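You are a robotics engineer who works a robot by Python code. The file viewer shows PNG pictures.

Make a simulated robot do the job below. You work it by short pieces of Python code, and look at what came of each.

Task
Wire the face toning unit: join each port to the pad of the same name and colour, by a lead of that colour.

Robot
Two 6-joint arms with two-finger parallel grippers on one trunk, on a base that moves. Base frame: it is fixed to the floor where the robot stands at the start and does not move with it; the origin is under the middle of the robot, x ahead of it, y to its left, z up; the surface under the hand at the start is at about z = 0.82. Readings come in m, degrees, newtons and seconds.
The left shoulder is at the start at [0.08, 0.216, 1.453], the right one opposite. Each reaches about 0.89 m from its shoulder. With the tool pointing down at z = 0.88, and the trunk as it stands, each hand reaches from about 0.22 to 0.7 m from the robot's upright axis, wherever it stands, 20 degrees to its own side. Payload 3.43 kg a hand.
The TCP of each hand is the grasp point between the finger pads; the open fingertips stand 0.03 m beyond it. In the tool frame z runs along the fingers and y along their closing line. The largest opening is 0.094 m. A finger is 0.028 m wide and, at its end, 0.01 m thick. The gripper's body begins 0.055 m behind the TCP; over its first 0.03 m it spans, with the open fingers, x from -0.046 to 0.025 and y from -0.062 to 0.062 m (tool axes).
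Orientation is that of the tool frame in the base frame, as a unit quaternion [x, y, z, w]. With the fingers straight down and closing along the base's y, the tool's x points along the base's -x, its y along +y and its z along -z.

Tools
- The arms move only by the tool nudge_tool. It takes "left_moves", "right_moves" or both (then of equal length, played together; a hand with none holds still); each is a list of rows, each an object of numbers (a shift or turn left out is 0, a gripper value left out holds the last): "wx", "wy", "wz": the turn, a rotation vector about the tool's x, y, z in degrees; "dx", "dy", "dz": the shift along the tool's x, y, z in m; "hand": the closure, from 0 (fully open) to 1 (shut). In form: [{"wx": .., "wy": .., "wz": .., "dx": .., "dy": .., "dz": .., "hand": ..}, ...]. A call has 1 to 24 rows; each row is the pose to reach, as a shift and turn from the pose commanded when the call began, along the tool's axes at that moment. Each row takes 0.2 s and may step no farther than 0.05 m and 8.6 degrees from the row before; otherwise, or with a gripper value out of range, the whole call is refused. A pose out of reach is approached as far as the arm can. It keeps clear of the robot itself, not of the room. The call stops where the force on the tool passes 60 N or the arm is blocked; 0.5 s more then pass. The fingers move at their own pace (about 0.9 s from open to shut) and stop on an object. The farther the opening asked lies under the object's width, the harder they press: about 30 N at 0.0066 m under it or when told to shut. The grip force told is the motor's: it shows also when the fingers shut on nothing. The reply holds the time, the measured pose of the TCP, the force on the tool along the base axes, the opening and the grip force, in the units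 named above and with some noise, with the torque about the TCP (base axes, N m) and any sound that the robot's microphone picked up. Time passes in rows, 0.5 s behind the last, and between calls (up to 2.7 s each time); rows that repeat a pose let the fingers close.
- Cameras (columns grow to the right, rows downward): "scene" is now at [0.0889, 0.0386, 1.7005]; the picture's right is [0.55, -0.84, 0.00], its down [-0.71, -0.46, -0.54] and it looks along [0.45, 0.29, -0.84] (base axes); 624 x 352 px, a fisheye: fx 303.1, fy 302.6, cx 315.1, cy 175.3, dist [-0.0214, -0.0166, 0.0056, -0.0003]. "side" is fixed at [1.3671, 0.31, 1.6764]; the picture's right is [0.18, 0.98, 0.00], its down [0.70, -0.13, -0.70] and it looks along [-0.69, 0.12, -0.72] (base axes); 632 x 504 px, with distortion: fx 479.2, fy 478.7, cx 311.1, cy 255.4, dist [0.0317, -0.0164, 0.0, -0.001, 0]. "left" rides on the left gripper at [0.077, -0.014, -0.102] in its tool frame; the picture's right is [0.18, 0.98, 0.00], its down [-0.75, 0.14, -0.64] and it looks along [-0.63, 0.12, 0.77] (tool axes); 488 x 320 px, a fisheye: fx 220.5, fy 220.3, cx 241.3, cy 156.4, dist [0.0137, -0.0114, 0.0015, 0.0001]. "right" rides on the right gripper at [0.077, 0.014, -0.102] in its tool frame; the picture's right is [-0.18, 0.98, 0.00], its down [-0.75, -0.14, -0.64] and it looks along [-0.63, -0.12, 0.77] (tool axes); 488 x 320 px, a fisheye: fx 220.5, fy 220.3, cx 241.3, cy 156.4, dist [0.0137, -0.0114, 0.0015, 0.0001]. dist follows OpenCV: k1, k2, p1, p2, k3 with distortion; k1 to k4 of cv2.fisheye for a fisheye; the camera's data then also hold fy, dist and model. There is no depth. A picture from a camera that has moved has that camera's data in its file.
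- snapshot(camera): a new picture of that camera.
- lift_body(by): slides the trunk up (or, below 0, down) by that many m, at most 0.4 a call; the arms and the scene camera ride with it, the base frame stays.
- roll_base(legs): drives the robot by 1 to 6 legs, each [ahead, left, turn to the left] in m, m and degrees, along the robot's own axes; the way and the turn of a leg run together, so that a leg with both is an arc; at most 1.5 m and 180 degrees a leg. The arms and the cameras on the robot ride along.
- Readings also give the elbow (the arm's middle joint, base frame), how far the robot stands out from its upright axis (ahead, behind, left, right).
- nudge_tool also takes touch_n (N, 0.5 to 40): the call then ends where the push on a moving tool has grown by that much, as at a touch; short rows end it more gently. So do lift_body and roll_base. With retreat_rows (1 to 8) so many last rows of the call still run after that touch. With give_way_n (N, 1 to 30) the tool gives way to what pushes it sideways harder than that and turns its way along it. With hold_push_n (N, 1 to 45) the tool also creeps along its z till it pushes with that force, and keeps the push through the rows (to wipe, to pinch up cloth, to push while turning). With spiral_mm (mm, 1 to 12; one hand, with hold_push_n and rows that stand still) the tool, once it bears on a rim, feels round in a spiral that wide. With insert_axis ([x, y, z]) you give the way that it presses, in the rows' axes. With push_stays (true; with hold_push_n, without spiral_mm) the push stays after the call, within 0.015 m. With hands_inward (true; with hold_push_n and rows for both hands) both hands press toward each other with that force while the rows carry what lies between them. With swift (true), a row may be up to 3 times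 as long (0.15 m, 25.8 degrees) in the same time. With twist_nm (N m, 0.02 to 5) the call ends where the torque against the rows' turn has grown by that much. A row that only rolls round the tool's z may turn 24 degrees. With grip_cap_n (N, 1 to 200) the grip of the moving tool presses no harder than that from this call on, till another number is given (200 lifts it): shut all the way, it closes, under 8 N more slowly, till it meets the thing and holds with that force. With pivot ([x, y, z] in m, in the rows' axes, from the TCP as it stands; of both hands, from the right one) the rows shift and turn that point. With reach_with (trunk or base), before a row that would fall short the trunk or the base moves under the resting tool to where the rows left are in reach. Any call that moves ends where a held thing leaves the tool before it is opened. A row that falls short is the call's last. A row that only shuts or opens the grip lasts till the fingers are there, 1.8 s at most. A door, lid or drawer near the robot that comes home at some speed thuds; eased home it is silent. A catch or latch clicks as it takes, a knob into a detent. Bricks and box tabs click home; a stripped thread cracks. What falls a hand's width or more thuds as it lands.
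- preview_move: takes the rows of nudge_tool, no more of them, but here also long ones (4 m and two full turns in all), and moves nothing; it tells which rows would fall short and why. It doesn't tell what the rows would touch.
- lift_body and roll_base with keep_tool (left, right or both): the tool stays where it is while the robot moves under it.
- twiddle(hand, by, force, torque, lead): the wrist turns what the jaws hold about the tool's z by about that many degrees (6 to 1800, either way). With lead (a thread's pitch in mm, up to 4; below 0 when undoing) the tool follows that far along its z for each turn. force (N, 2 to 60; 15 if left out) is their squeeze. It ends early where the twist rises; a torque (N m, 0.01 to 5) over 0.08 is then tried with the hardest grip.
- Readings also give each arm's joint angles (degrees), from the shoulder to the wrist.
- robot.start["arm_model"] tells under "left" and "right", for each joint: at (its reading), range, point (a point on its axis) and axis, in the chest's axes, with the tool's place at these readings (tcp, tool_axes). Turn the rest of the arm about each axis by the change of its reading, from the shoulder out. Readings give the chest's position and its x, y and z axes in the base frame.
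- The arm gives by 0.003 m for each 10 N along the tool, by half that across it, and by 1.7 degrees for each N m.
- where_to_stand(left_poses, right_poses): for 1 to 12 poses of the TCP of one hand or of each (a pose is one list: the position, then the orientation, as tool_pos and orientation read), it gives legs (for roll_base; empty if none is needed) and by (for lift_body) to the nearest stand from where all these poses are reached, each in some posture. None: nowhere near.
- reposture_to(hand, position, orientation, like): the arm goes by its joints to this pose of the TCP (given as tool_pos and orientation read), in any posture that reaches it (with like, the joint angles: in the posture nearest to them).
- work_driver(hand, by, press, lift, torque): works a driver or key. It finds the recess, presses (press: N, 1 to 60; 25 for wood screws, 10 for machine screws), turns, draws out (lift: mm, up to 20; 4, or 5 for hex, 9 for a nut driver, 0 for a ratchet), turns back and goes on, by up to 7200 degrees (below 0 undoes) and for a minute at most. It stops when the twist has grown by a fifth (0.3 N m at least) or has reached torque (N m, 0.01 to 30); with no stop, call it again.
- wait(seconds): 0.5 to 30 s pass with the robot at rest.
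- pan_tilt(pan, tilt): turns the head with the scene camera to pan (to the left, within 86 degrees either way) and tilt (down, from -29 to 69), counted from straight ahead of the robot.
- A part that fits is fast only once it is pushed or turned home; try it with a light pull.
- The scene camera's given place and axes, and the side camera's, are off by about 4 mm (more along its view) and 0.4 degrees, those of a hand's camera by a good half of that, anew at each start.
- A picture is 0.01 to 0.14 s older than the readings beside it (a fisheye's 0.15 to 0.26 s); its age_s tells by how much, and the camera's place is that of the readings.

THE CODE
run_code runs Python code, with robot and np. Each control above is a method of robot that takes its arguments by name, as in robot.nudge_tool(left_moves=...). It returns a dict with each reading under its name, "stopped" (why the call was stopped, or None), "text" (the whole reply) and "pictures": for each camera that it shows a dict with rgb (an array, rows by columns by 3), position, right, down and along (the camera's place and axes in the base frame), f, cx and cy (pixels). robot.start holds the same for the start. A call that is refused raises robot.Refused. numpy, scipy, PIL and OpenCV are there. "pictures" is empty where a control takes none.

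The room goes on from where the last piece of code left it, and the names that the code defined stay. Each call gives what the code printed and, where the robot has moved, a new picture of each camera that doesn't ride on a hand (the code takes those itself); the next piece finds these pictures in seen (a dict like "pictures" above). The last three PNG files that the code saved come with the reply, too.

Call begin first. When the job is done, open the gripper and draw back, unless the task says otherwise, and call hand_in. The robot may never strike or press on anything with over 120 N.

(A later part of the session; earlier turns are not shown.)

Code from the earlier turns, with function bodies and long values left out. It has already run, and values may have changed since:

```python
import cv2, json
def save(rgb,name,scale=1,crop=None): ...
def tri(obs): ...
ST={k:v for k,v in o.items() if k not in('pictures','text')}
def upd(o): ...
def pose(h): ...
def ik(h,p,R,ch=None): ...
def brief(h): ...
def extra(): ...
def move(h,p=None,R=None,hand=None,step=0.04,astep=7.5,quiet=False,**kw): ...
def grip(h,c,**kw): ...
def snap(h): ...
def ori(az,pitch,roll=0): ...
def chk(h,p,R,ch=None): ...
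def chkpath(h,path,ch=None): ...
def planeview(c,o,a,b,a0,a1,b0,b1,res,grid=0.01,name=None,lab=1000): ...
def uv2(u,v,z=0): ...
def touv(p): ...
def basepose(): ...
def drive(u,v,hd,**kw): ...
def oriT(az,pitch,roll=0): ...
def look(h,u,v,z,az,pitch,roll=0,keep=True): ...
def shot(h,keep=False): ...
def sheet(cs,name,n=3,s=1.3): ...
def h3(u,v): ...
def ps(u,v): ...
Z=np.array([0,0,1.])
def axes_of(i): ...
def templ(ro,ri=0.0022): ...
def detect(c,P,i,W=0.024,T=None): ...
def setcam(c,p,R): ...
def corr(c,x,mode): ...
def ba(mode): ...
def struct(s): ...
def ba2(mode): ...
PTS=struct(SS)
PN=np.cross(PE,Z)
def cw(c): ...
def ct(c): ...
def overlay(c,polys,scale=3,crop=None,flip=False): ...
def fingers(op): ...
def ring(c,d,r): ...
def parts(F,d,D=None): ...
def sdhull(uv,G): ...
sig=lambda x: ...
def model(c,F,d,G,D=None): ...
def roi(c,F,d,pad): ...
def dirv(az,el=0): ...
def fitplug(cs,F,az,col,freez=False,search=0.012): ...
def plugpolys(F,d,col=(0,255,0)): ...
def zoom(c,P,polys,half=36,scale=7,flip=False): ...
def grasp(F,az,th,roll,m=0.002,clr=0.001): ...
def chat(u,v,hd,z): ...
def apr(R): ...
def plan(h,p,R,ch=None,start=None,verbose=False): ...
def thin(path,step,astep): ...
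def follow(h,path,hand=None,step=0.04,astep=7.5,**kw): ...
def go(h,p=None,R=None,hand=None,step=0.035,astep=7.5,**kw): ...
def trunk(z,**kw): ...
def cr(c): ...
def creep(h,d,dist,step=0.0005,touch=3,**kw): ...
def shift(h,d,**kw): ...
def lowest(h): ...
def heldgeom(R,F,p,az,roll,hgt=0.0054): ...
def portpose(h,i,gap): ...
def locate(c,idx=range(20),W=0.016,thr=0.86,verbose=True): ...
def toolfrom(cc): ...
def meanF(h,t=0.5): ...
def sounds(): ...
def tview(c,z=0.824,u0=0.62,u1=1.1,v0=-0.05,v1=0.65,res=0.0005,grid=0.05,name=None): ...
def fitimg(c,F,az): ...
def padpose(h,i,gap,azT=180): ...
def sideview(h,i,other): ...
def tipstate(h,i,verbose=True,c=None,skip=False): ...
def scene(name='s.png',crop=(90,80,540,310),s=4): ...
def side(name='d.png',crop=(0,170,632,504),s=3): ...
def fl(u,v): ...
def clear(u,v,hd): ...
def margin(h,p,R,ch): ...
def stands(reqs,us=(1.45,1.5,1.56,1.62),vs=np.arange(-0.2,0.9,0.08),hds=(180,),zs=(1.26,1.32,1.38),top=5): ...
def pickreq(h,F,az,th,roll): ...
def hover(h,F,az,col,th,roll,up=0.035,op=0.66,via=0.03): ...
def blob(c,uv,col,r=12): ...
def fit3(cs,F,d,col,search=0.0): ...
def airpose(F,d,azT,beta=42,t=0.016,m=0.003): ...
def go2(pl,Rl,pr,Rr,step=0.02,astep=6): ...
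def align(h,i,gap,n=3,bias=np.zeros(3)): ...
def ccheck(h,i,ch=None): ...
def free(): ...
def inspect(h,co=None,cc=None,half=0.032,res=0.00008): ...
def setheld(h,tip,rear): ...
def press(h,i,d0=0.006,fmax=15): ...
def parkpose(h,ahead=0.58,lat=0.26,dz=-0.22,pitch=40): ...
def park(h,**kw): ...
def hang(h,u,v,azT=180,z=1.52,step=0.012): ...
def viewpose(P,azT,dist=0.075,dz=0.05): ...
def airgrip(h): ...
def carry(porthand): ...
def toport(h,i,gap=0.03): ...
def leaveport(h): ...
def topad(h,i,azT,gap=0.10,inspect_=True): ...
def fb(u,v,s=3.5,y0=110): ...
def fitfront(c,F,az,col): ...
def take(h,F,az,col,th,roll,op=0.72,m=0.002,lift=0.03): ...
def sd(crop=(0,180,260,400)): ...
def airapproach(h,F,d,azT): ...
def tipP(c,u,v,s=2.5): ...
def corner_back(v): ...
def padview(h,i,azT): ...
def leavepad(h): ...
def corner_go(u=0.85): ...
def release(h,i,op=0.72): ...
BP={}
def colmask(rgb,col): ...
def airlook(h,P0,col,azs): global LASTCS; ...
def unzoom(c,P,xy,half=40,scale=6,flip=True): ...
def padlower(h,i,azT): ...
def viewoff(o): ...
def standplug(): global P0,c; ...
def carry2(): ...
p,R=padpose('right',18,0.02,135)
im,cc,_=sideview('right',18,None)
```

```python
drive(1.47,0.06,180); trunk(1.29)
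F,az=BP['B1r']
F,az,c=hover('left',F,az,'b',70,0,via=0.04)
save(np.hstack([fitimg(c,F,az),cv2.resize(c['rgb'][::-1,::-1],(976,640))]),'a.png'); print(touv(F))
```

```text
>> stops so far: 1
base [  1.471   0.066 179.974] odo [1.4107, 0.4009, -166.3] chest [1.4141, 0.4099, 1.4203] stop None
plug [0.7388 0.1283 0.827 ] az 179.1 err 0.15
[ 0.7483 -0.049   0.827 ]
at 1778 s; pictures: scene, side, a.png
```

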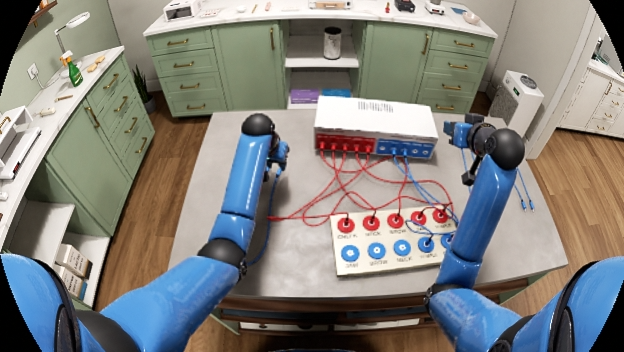

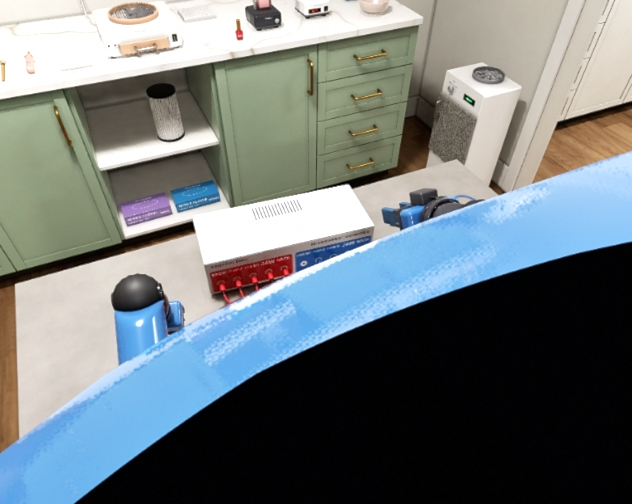

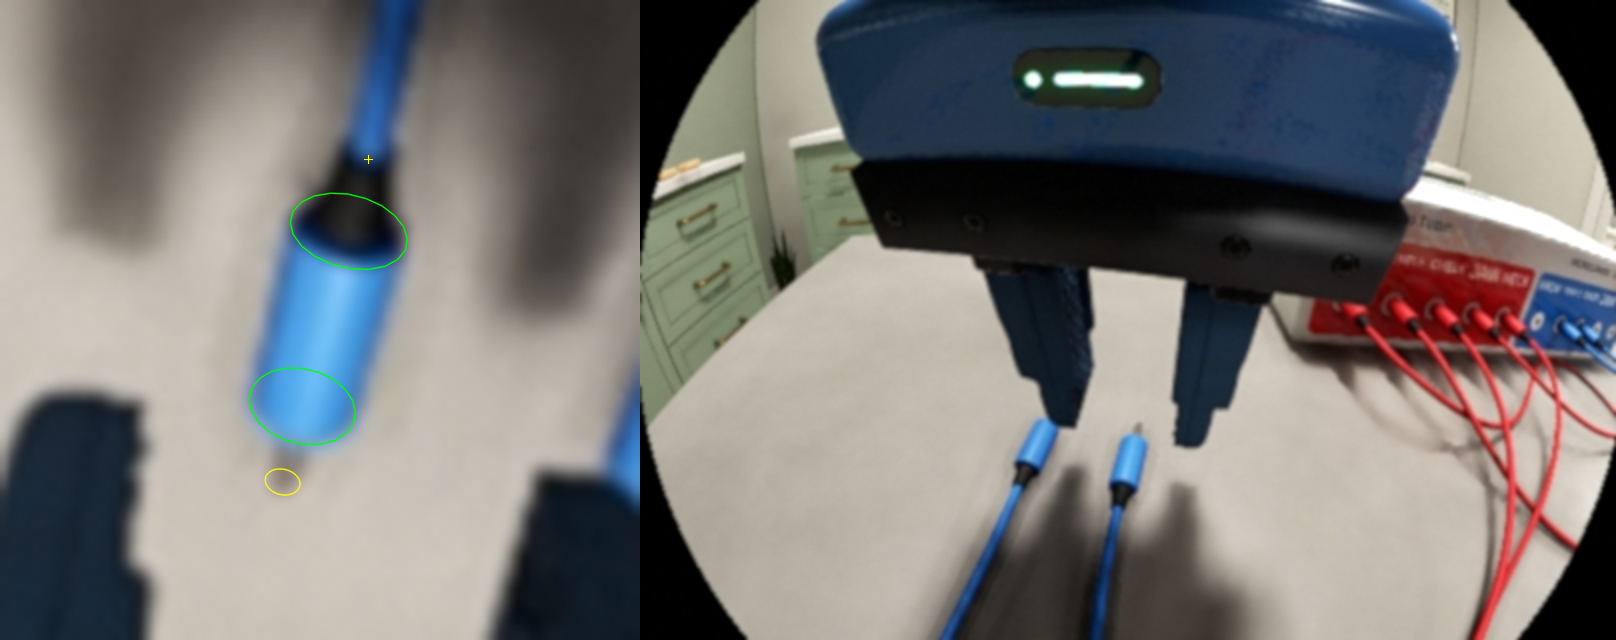

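```python
save(take('left',F,az,'b',70,0,m=0.003),'a.png')
assert 0.0095<ST['left_opening']<0.0125
go('left',uv2(0.76,-0.17,0.93),oriT(172,62),step=0.012)
go('left',uv2(0.79,-0.21,1.02),oriT(176,50),step=0.012)
c=scene('b.png',s=3)
trunk(1.45)
go('left',uv2(0.84,-0.21,1.28),oriT(180,10),step=0.012)
go('left',uv2(0.86,-0.21,1.45),oriT(180,-20),step=0.012)
go('left',*hang('left',0.87,-0.21,180,1.59),step=0.012)
c=scene('c.png',s=3,crop=(90,40,540,310)); brief('left')
```

```text
touch at 0.8203 stopped [1.1, 0.0, 1.3]
  >> left_mean force: [0.45, 0.35, 0.21] | right_mean force: [-0.25, -0.09, 0.15] | left joints allow a turn about the tool's z of: [160.0, -170.0] | stops so far: 1
left t 1786.8 pos [0.7632, 0.1295, 0.8534] F [-0.3, -0.4, 1.0] open 0.0106 grip 30.2 q [-8.7, 34.9, 0.0, 67.2, 2.0, -82.0, -5.6] stop: None
held (array([-0.0163,  0.    ,  0.0354]), array([-0.9388,  0.    ,  0.3445])) daz -0.1 err 0.14 front 0.8 moved [-3.5 -0.5 -1.1]
left t 1807.6 pos [0.9219, 0.0054, 1.5766] F [0.5, 0.1, -0.3] open 0.0106 grip 29.3 q [10.5, 39.0, 0.0, 139.3, 10.6, -68.1, -0.4] stop: None
at 1808 s; pictures: scene, side, a.png, b.png, c.png
```

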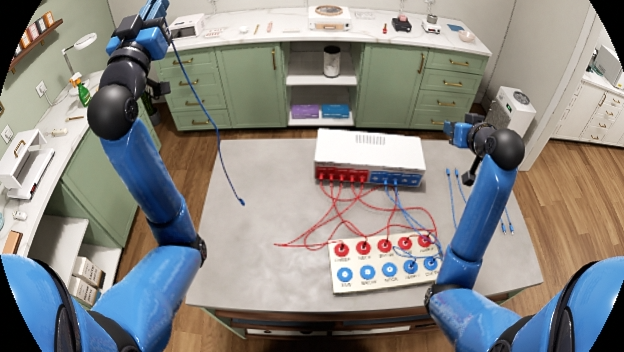

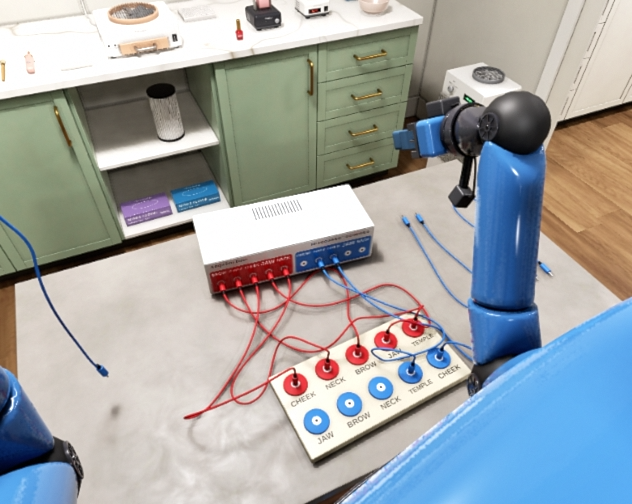

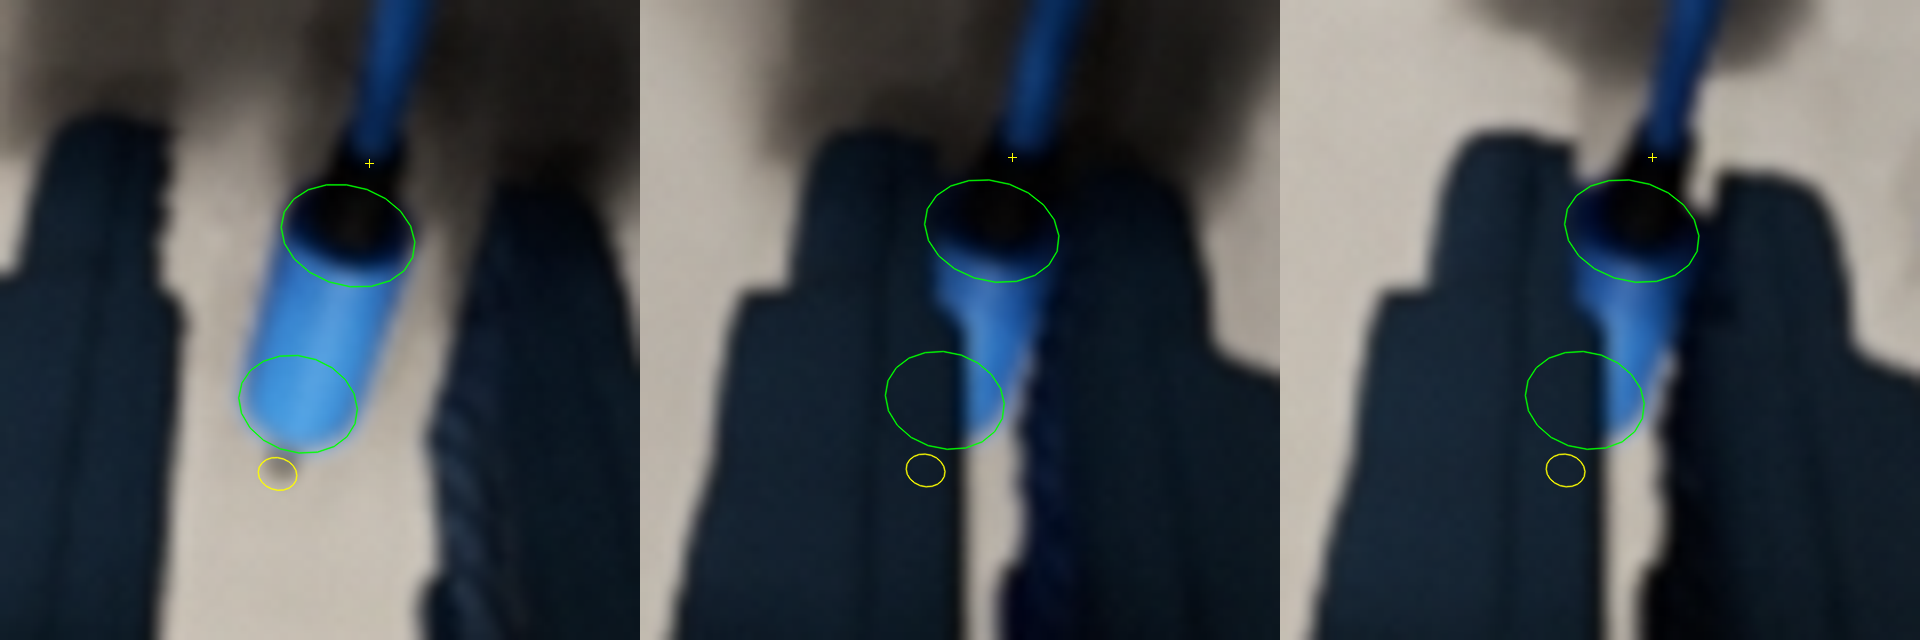

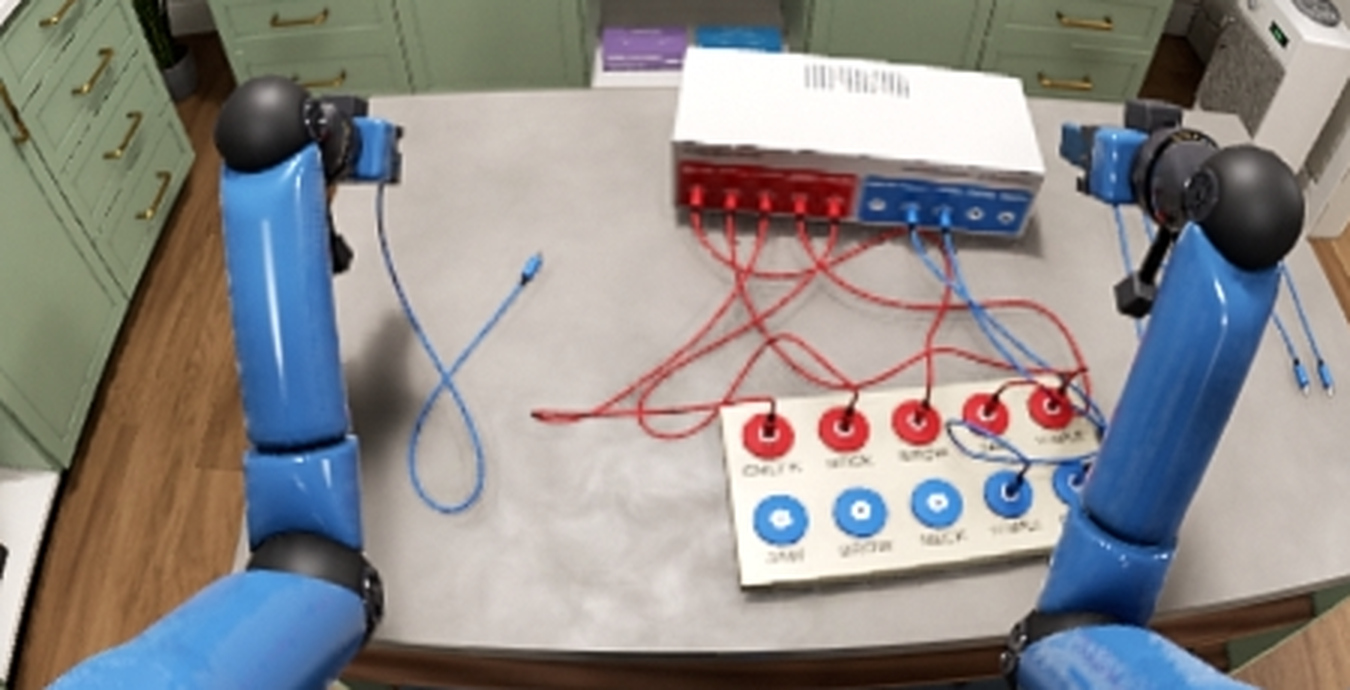

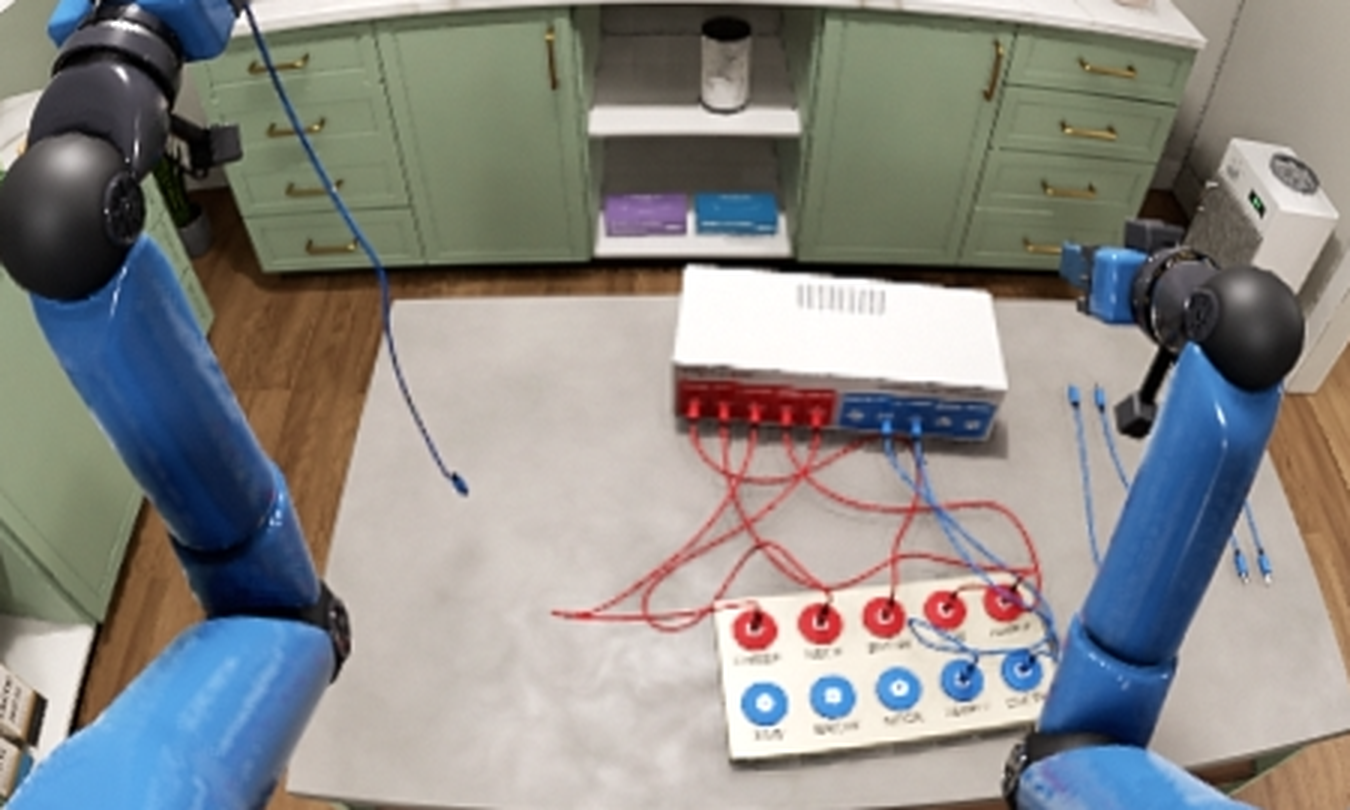

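```python
upd(robot.wait(seconds=2))
standplug()
```

```text
>> stops so far: 1
base [  1.615  -0.    179.921] odo [1.5742, 0.3798, -166.6] chest [1.5701, 0.3798, 1.4488] stop None
at 1835 s; pictures: scene, side, a.png
```

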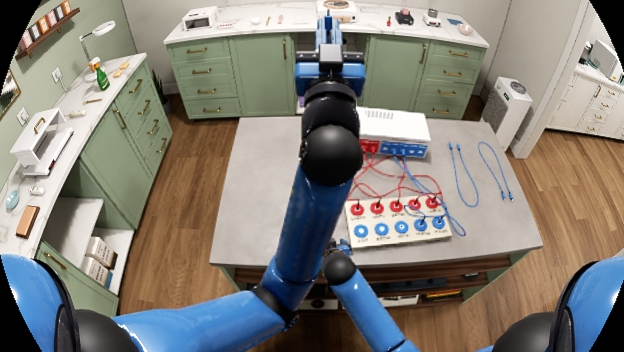

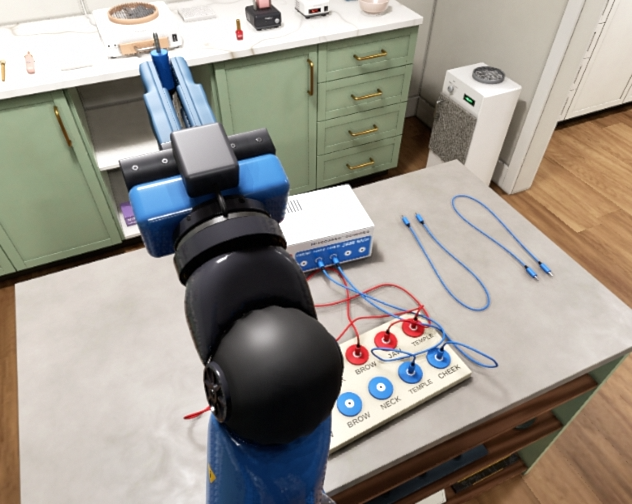

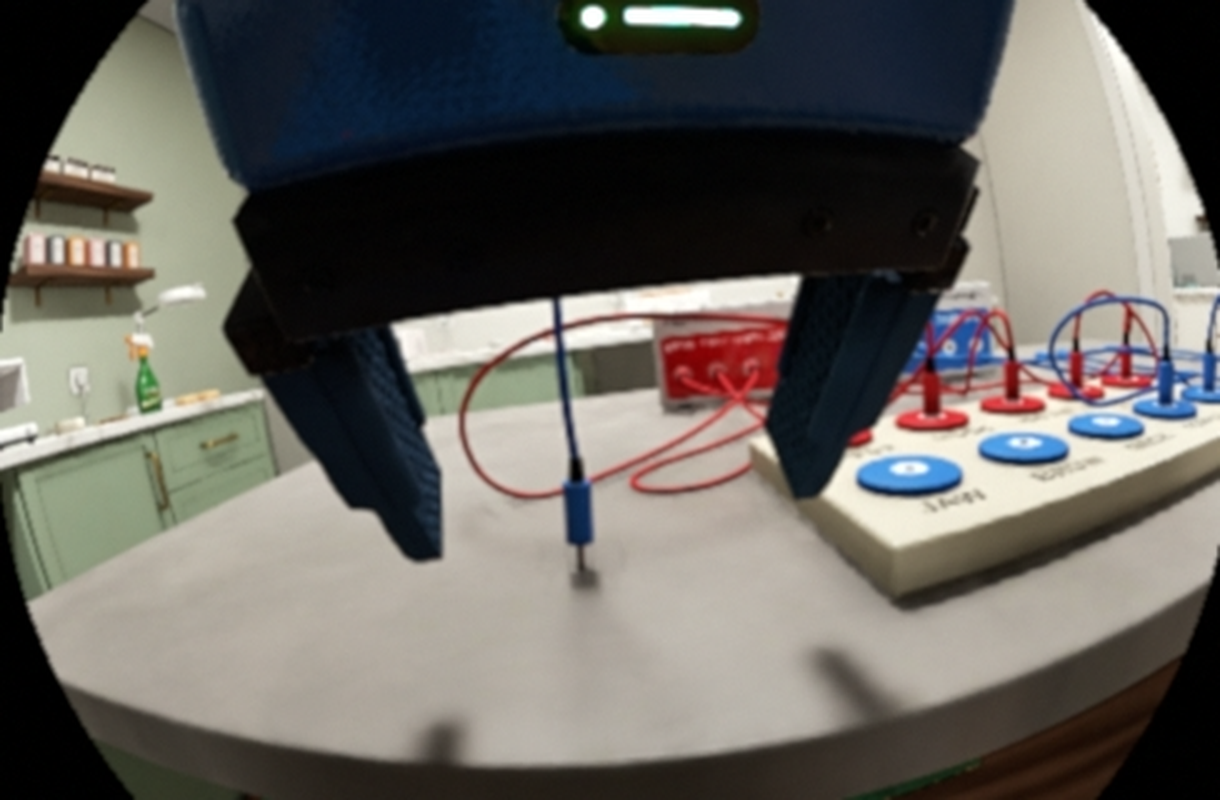

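```python
P0=tipP(c,582,569); print(touv(P0))
F,d,im=airlook('right',P0,'B',(160,205))
save(im[:,:960],'a.png')
```

```text
[1.0406 0.0058 0.847 ]
[1.037  0.0094 0.847 ] [array([0.2, 0.7]), array([ 0. , -0.8])]
F [1.0388 0.0082 0.8352] d [ 0.0817 -0.0826 -0.9932] err 0.15
at 1839 s; pictures: scene, side, a.png
```

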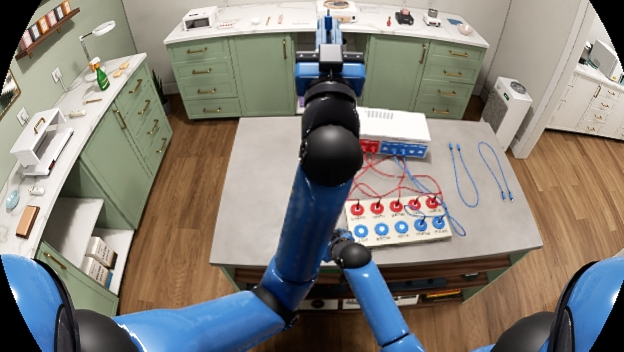

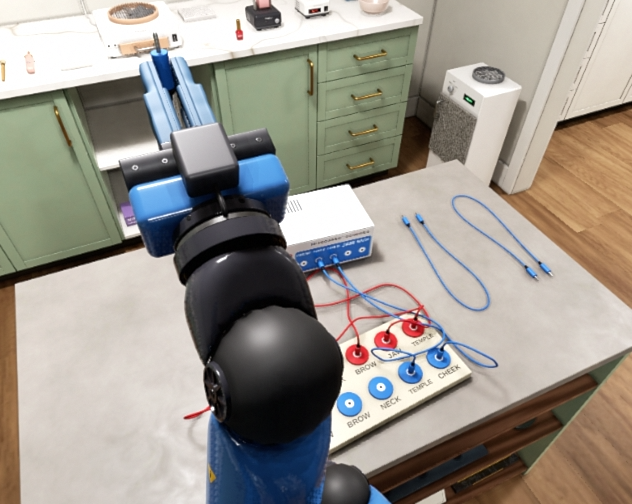

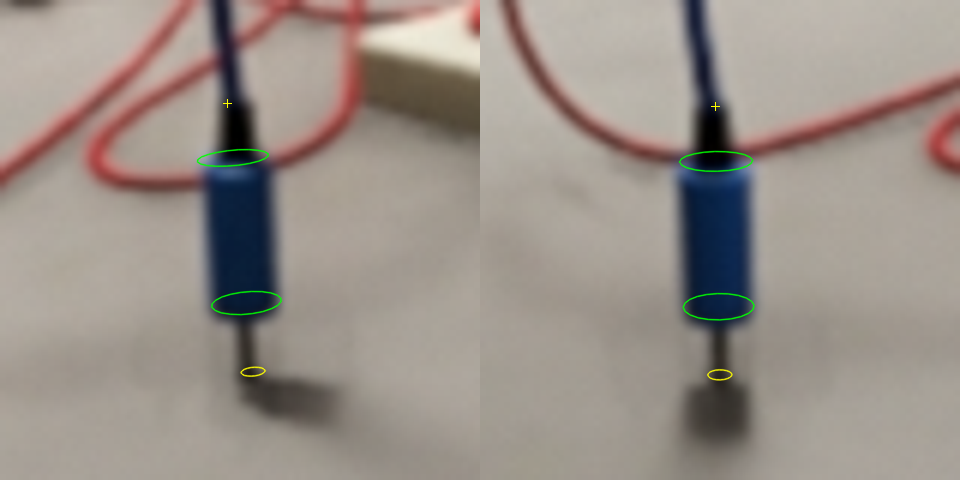

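```python
def marks(F,d,tips,boots):
    C0=F-d*0.012
    T,e1=tri([(c,unzoom(c,C0,xy)) for c,xy in zip(LASTCS,tips)]); B,e2=tri([(c,unzoom(c,C0,xy)) for c,xy in zip(LASTCS,boots)])
    d2=(T-B)/np.linalg.norm(T-B); print(touv(T),e1,e2,np.linalg.norm(T-B),touv(d2)); return T-d2*0.013,d2
F,d=marks(F,d,[(247,381),(240,384)],[(235,104),(232,106)])
save(airapproach('right',F,d,185),'a.png',0.8)
```

```text
[1.0384 0.0066 0.8203] [array([-0.1, -0.2]), array([-0. ,  0.2])] [array([0.1, 0.2]), array([-0. , -0.2])] 0.049399662018130085 [ 0.0032 -0.0954 -0.9954]
at 1842 s; pictures: scene, side, a.png
```

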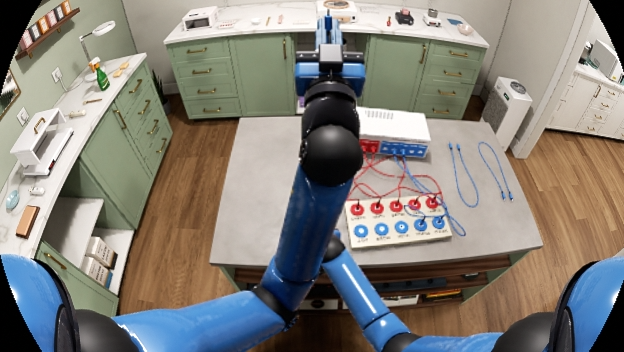

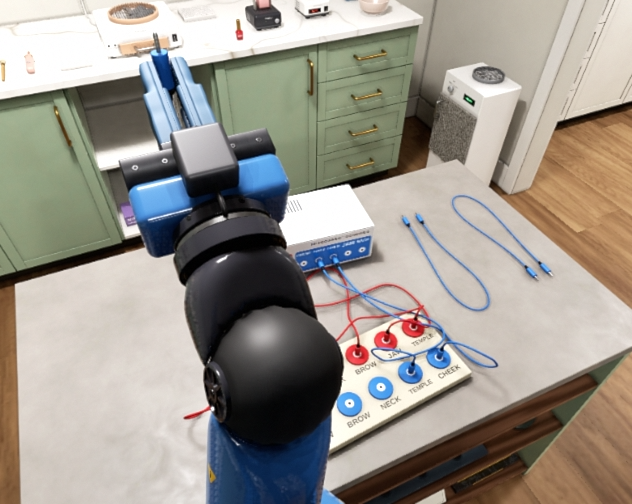

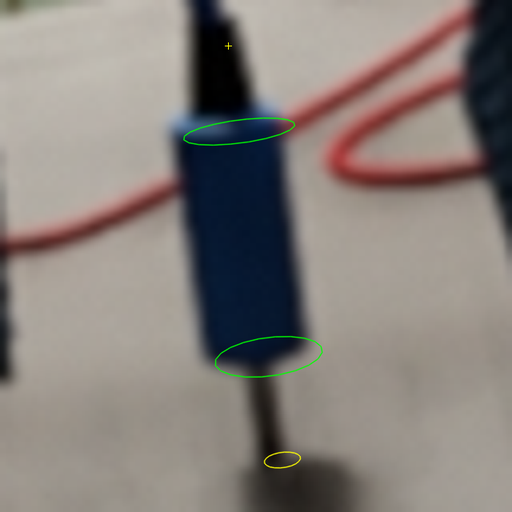

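```python
shift('right',-d*0.001)
save(airgrip('right'),'a.png',0.8)
def carry3():
    pl,Rl=pose('left'); pr,Rr=pose('right')
    go2(pl+uv2(-0.12,-0.08,-0.03),oriT(180,-5),pr+uv2(0.01,0.02,0.10),Rr)
    go2(*parkpose('left',0.74,0.10,-0.02,10),pr+uv2(0.02,0.10,0.27),oriT(192,48))
    pr,Rr=parkpose('right',0.60,0.17,-0.18,42); a=apr(Rr); Rr=ori(a[0]+12,42)
    go2(*parkpose('left',0.70,0.10,-0.08,20),pr,Rr)
carry3()
print(np.round(touv(PTS[9]),3)); ccheck('left',9,chat(1.44,0.52,180,1.25))
drive(1.58,0.52,180); drive(1.44,0.52,180)
c=scene('b.png',s=3,crop=(90,40,540,310))
```

```text
>> left_mean force: [-0.04, 0.3, -0.16] | right_mean force: [0.07, 0.07, 0.19] | right joints allow a turn about the tool's z of: [140.0, -200.0] | stops so far: 1
right t 1844.5 pos [1.0245, 0.2623, 0.8701] F [-0.6, -0.5, 0.0] open 0.01 grip 29.3 q [-27.0, 6.0, 0.0, 77.3, -16.7, -42.2, 32.6] stop: None
[0.698 0.427 0.859]
at depth (np.float64(25.5), array([-11.,  42.,   0.,  67.,  -2., -90.,   5.])) hover (np.float64(16.2), array([-12.,  31.,   0.,  88.,  -2., -99.,   6.]))
  >> stops so far: 1
base [   1.577    0.517 -179.737] odo [1.4139, 0.875, -166.2] chest [1.411, 0.8731, 1.4482] stop None
  >> stops so far: 1
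base [   1.441    0.521 -179.843] odo [1.2795, 0.8433, -166.0] chest [1.2778, 0.8455, 1.448] stop None
at 1859 s; pictures: scene, side, a.png, b.png
```

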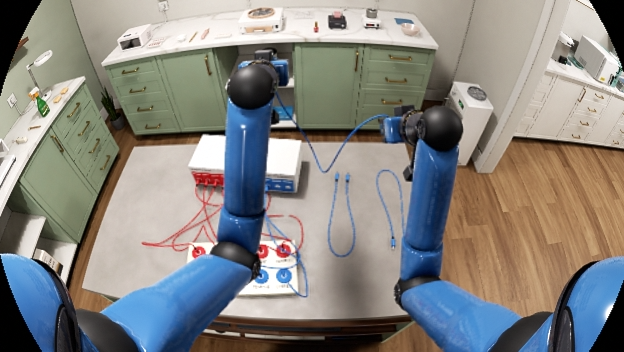

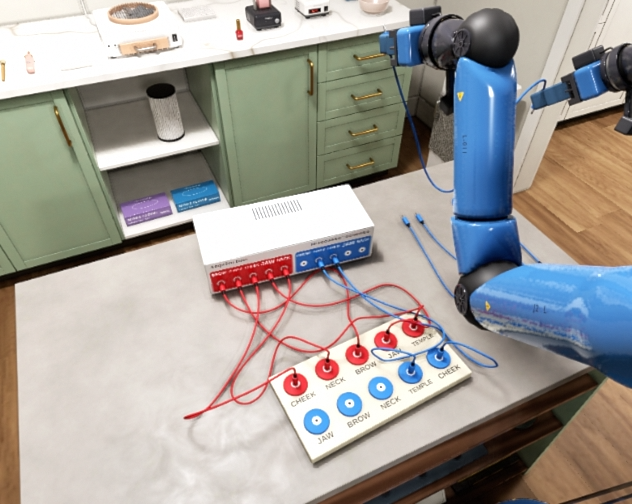

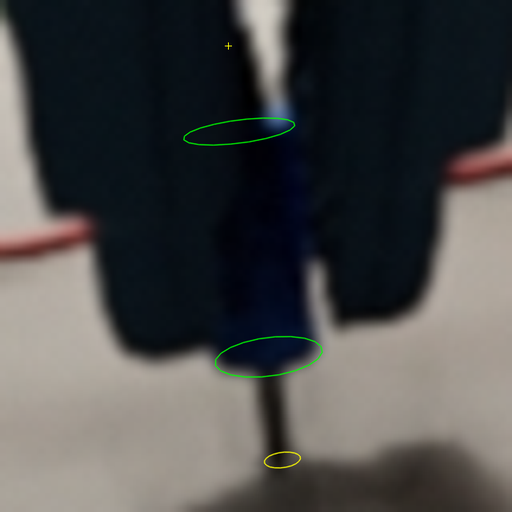

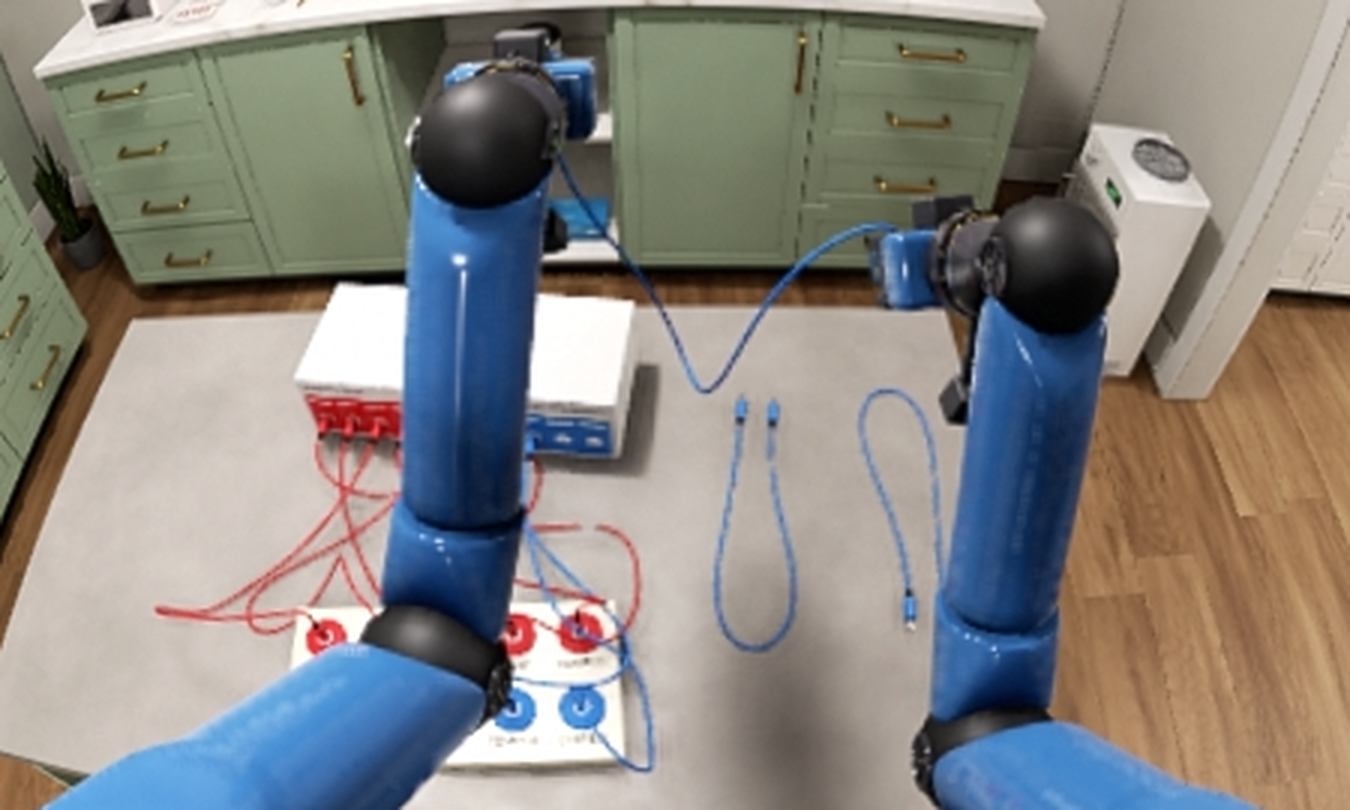

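```python
trunk(1.33)
go('right',uv2(0.82,0.70,1.22),oriT(192,36),step=0.015)
trunk(1.25)
save(toport('left',9),'a.png',0.9); print(meanF('left'))
```

```text
at depth (np.float64(25.7), array([-11.,  43.,   0.,  66.,  -2., -89.,   5.])) hover (np.float64(16.3), array([-12.,  31.,   0.,  88.,  -2., -99.,   6.]))
sockets [5] shift mm [-0.6 -0.   0.8] rms px 0.02
gap 28.9 lateral [-0.3  2.2  1.8] tilt 0.1
[ 0.    0.39 -0.62]
at 1873 s; pictures: scene, side, a.png
```

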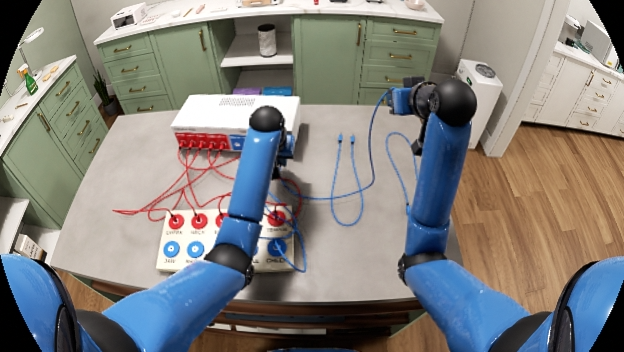

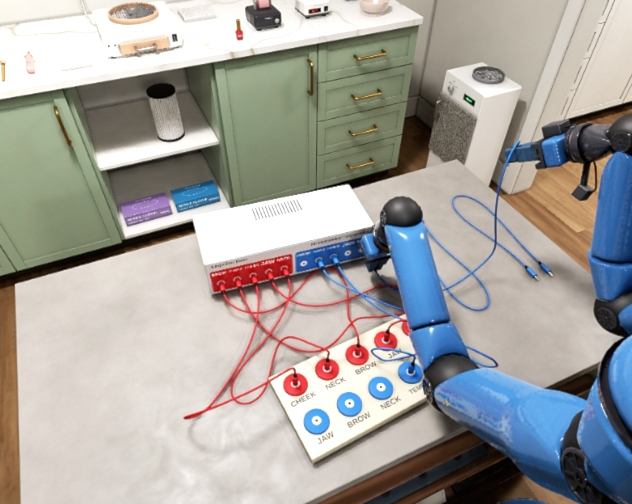

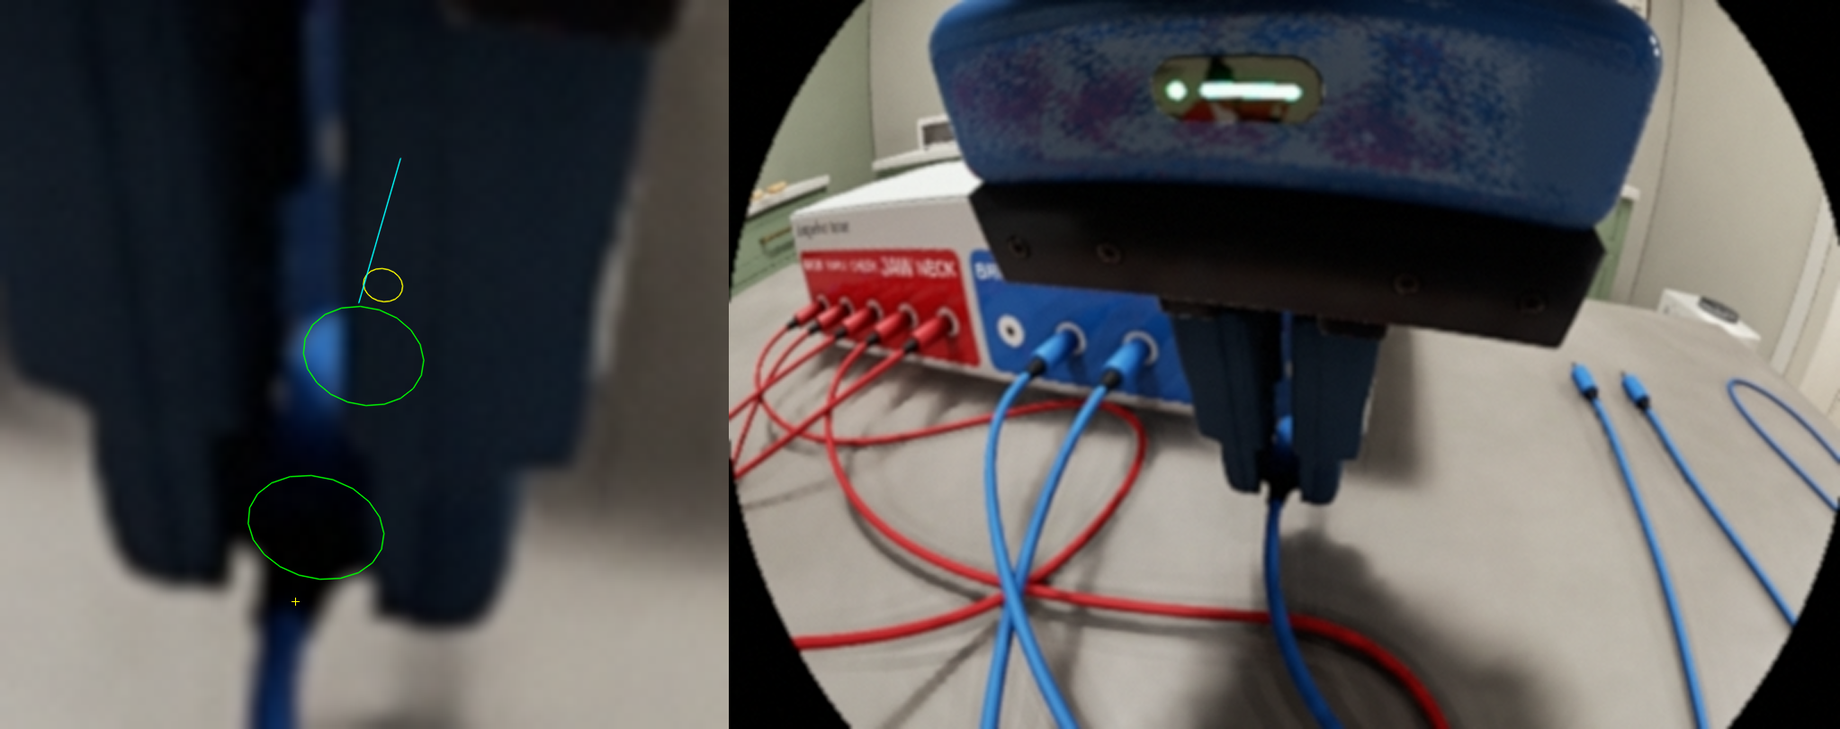

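```python
def align2(h,i,gap,n=3,m=4):
    nn=PN if i<10 else Z
    for k in range(n):
        es=[]
        for j in range(m):
            upd(robot.wait(seconds=0.5)); es.append(tipstate(h,i,False,skip=(i<10))[0])
        e=np.mean(es,0); print('gap %.1f lateral'%(e@nn*1000),np.round((e-nn*(e@nn))*1000,1),'sd',np.round(np.std(es,0)*1000,1)); dv=nn*gap-e
        if np.linalg.norm(dv)<0.0005: break
        shift(h,dv,step=0.006)
align2('left',9,0.006)
ok=press('left',9)
c=shot('left'); save(c['rgb'][::-1,::-1],'a.png',2)
```

```text
gap 28.9 lateral [-0.3  2.1  1.9] sd [0. 0. 0.]
gap 6.7 lateral [ 0.  -0.3 -1.1] sd [0. 0. 0.]
gap 6.6 lateral [ 0.  -0.1 -0.1] sd [0. 0. 0.]
  enter gap -3.2 Fn 2.6 side [ 0.3 -1.9  0.3]  []
  push gap -8.1 Fn 9.2 side [ 0.2 -1.6  2.8]  []
  push gap -13.5 Fn 4.8 side [ 0.  -0.   1.6] touch ['heard: snap']
  ease gap -12.8 Fn 1.2 side [ 0.  -0.1  0.8]  []
  ease gap -12.8 Fn -2.5 side [ 0.  -0.2  1.4]  []
HOLDS
at 1906 s; pictures: scene, side, a.png
```

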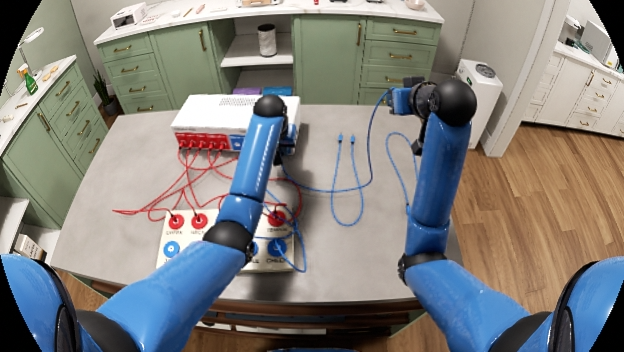

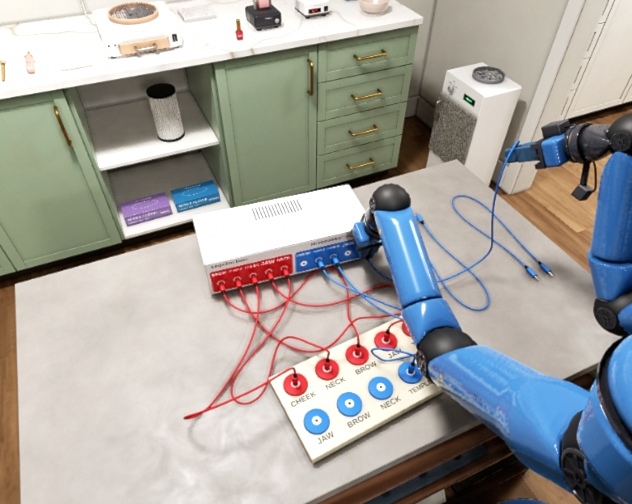

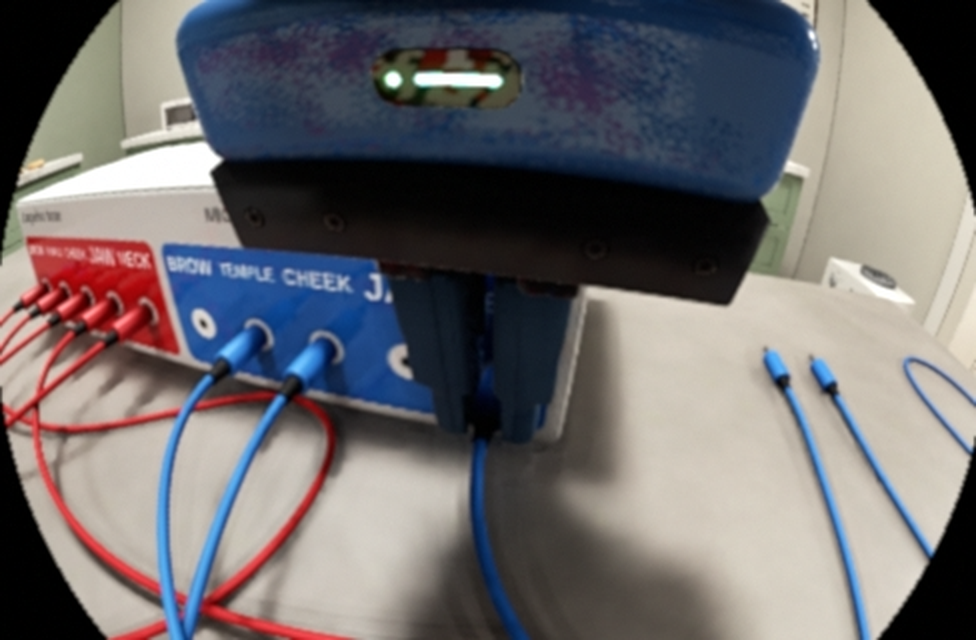

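```python
save(release('left',9,0.76),'a.png',0.8)
leaveport('left')
park('left',ahead=0.64,lat=0.30,dz=-0.14,pitch=35)
go('right',uv2(0.82,0.72,1.0),oriT(185,47),step=0.012)
trunk(1.36,keep_tool='right')
drive(1.55,0.40,180)
print(touv(pose('right')[0]),meanF('right'))
c=side('b.png',crop=(270,150,600,420),s=3.6)
go('right',uv2(0.95,0.58,1.03),oriT(185,47),step=0.012)
drive(1.55,0.20,180)
print(touv(pose('right')[0]),meanF('right'))
c=side('c.png',crop=(270,150,600,420),s=3.6)
```

```text
released 9 []
  >> stops so far: 1
base [  1.551   0.397 179.979] odo [1.4138, 0.748, -166.4] chest [1.4144, 0.7509, 1.3567] stop None
[0.9278 0.5984 1.0005] [ 0.19  0.08 -0.15]
  >> stops so far: 1
base [  1.55    0.192 179.98 ] odo [1.4587, 0.5559, -166.5] chest [1.4618, 0.5512, 1.3584] stop None
[0.9497 0.3738 1.0294] [ 0.14 -0.17 -0.08]
at 1925 s; pictures: scene, side, a.png, b.png, c.png
```

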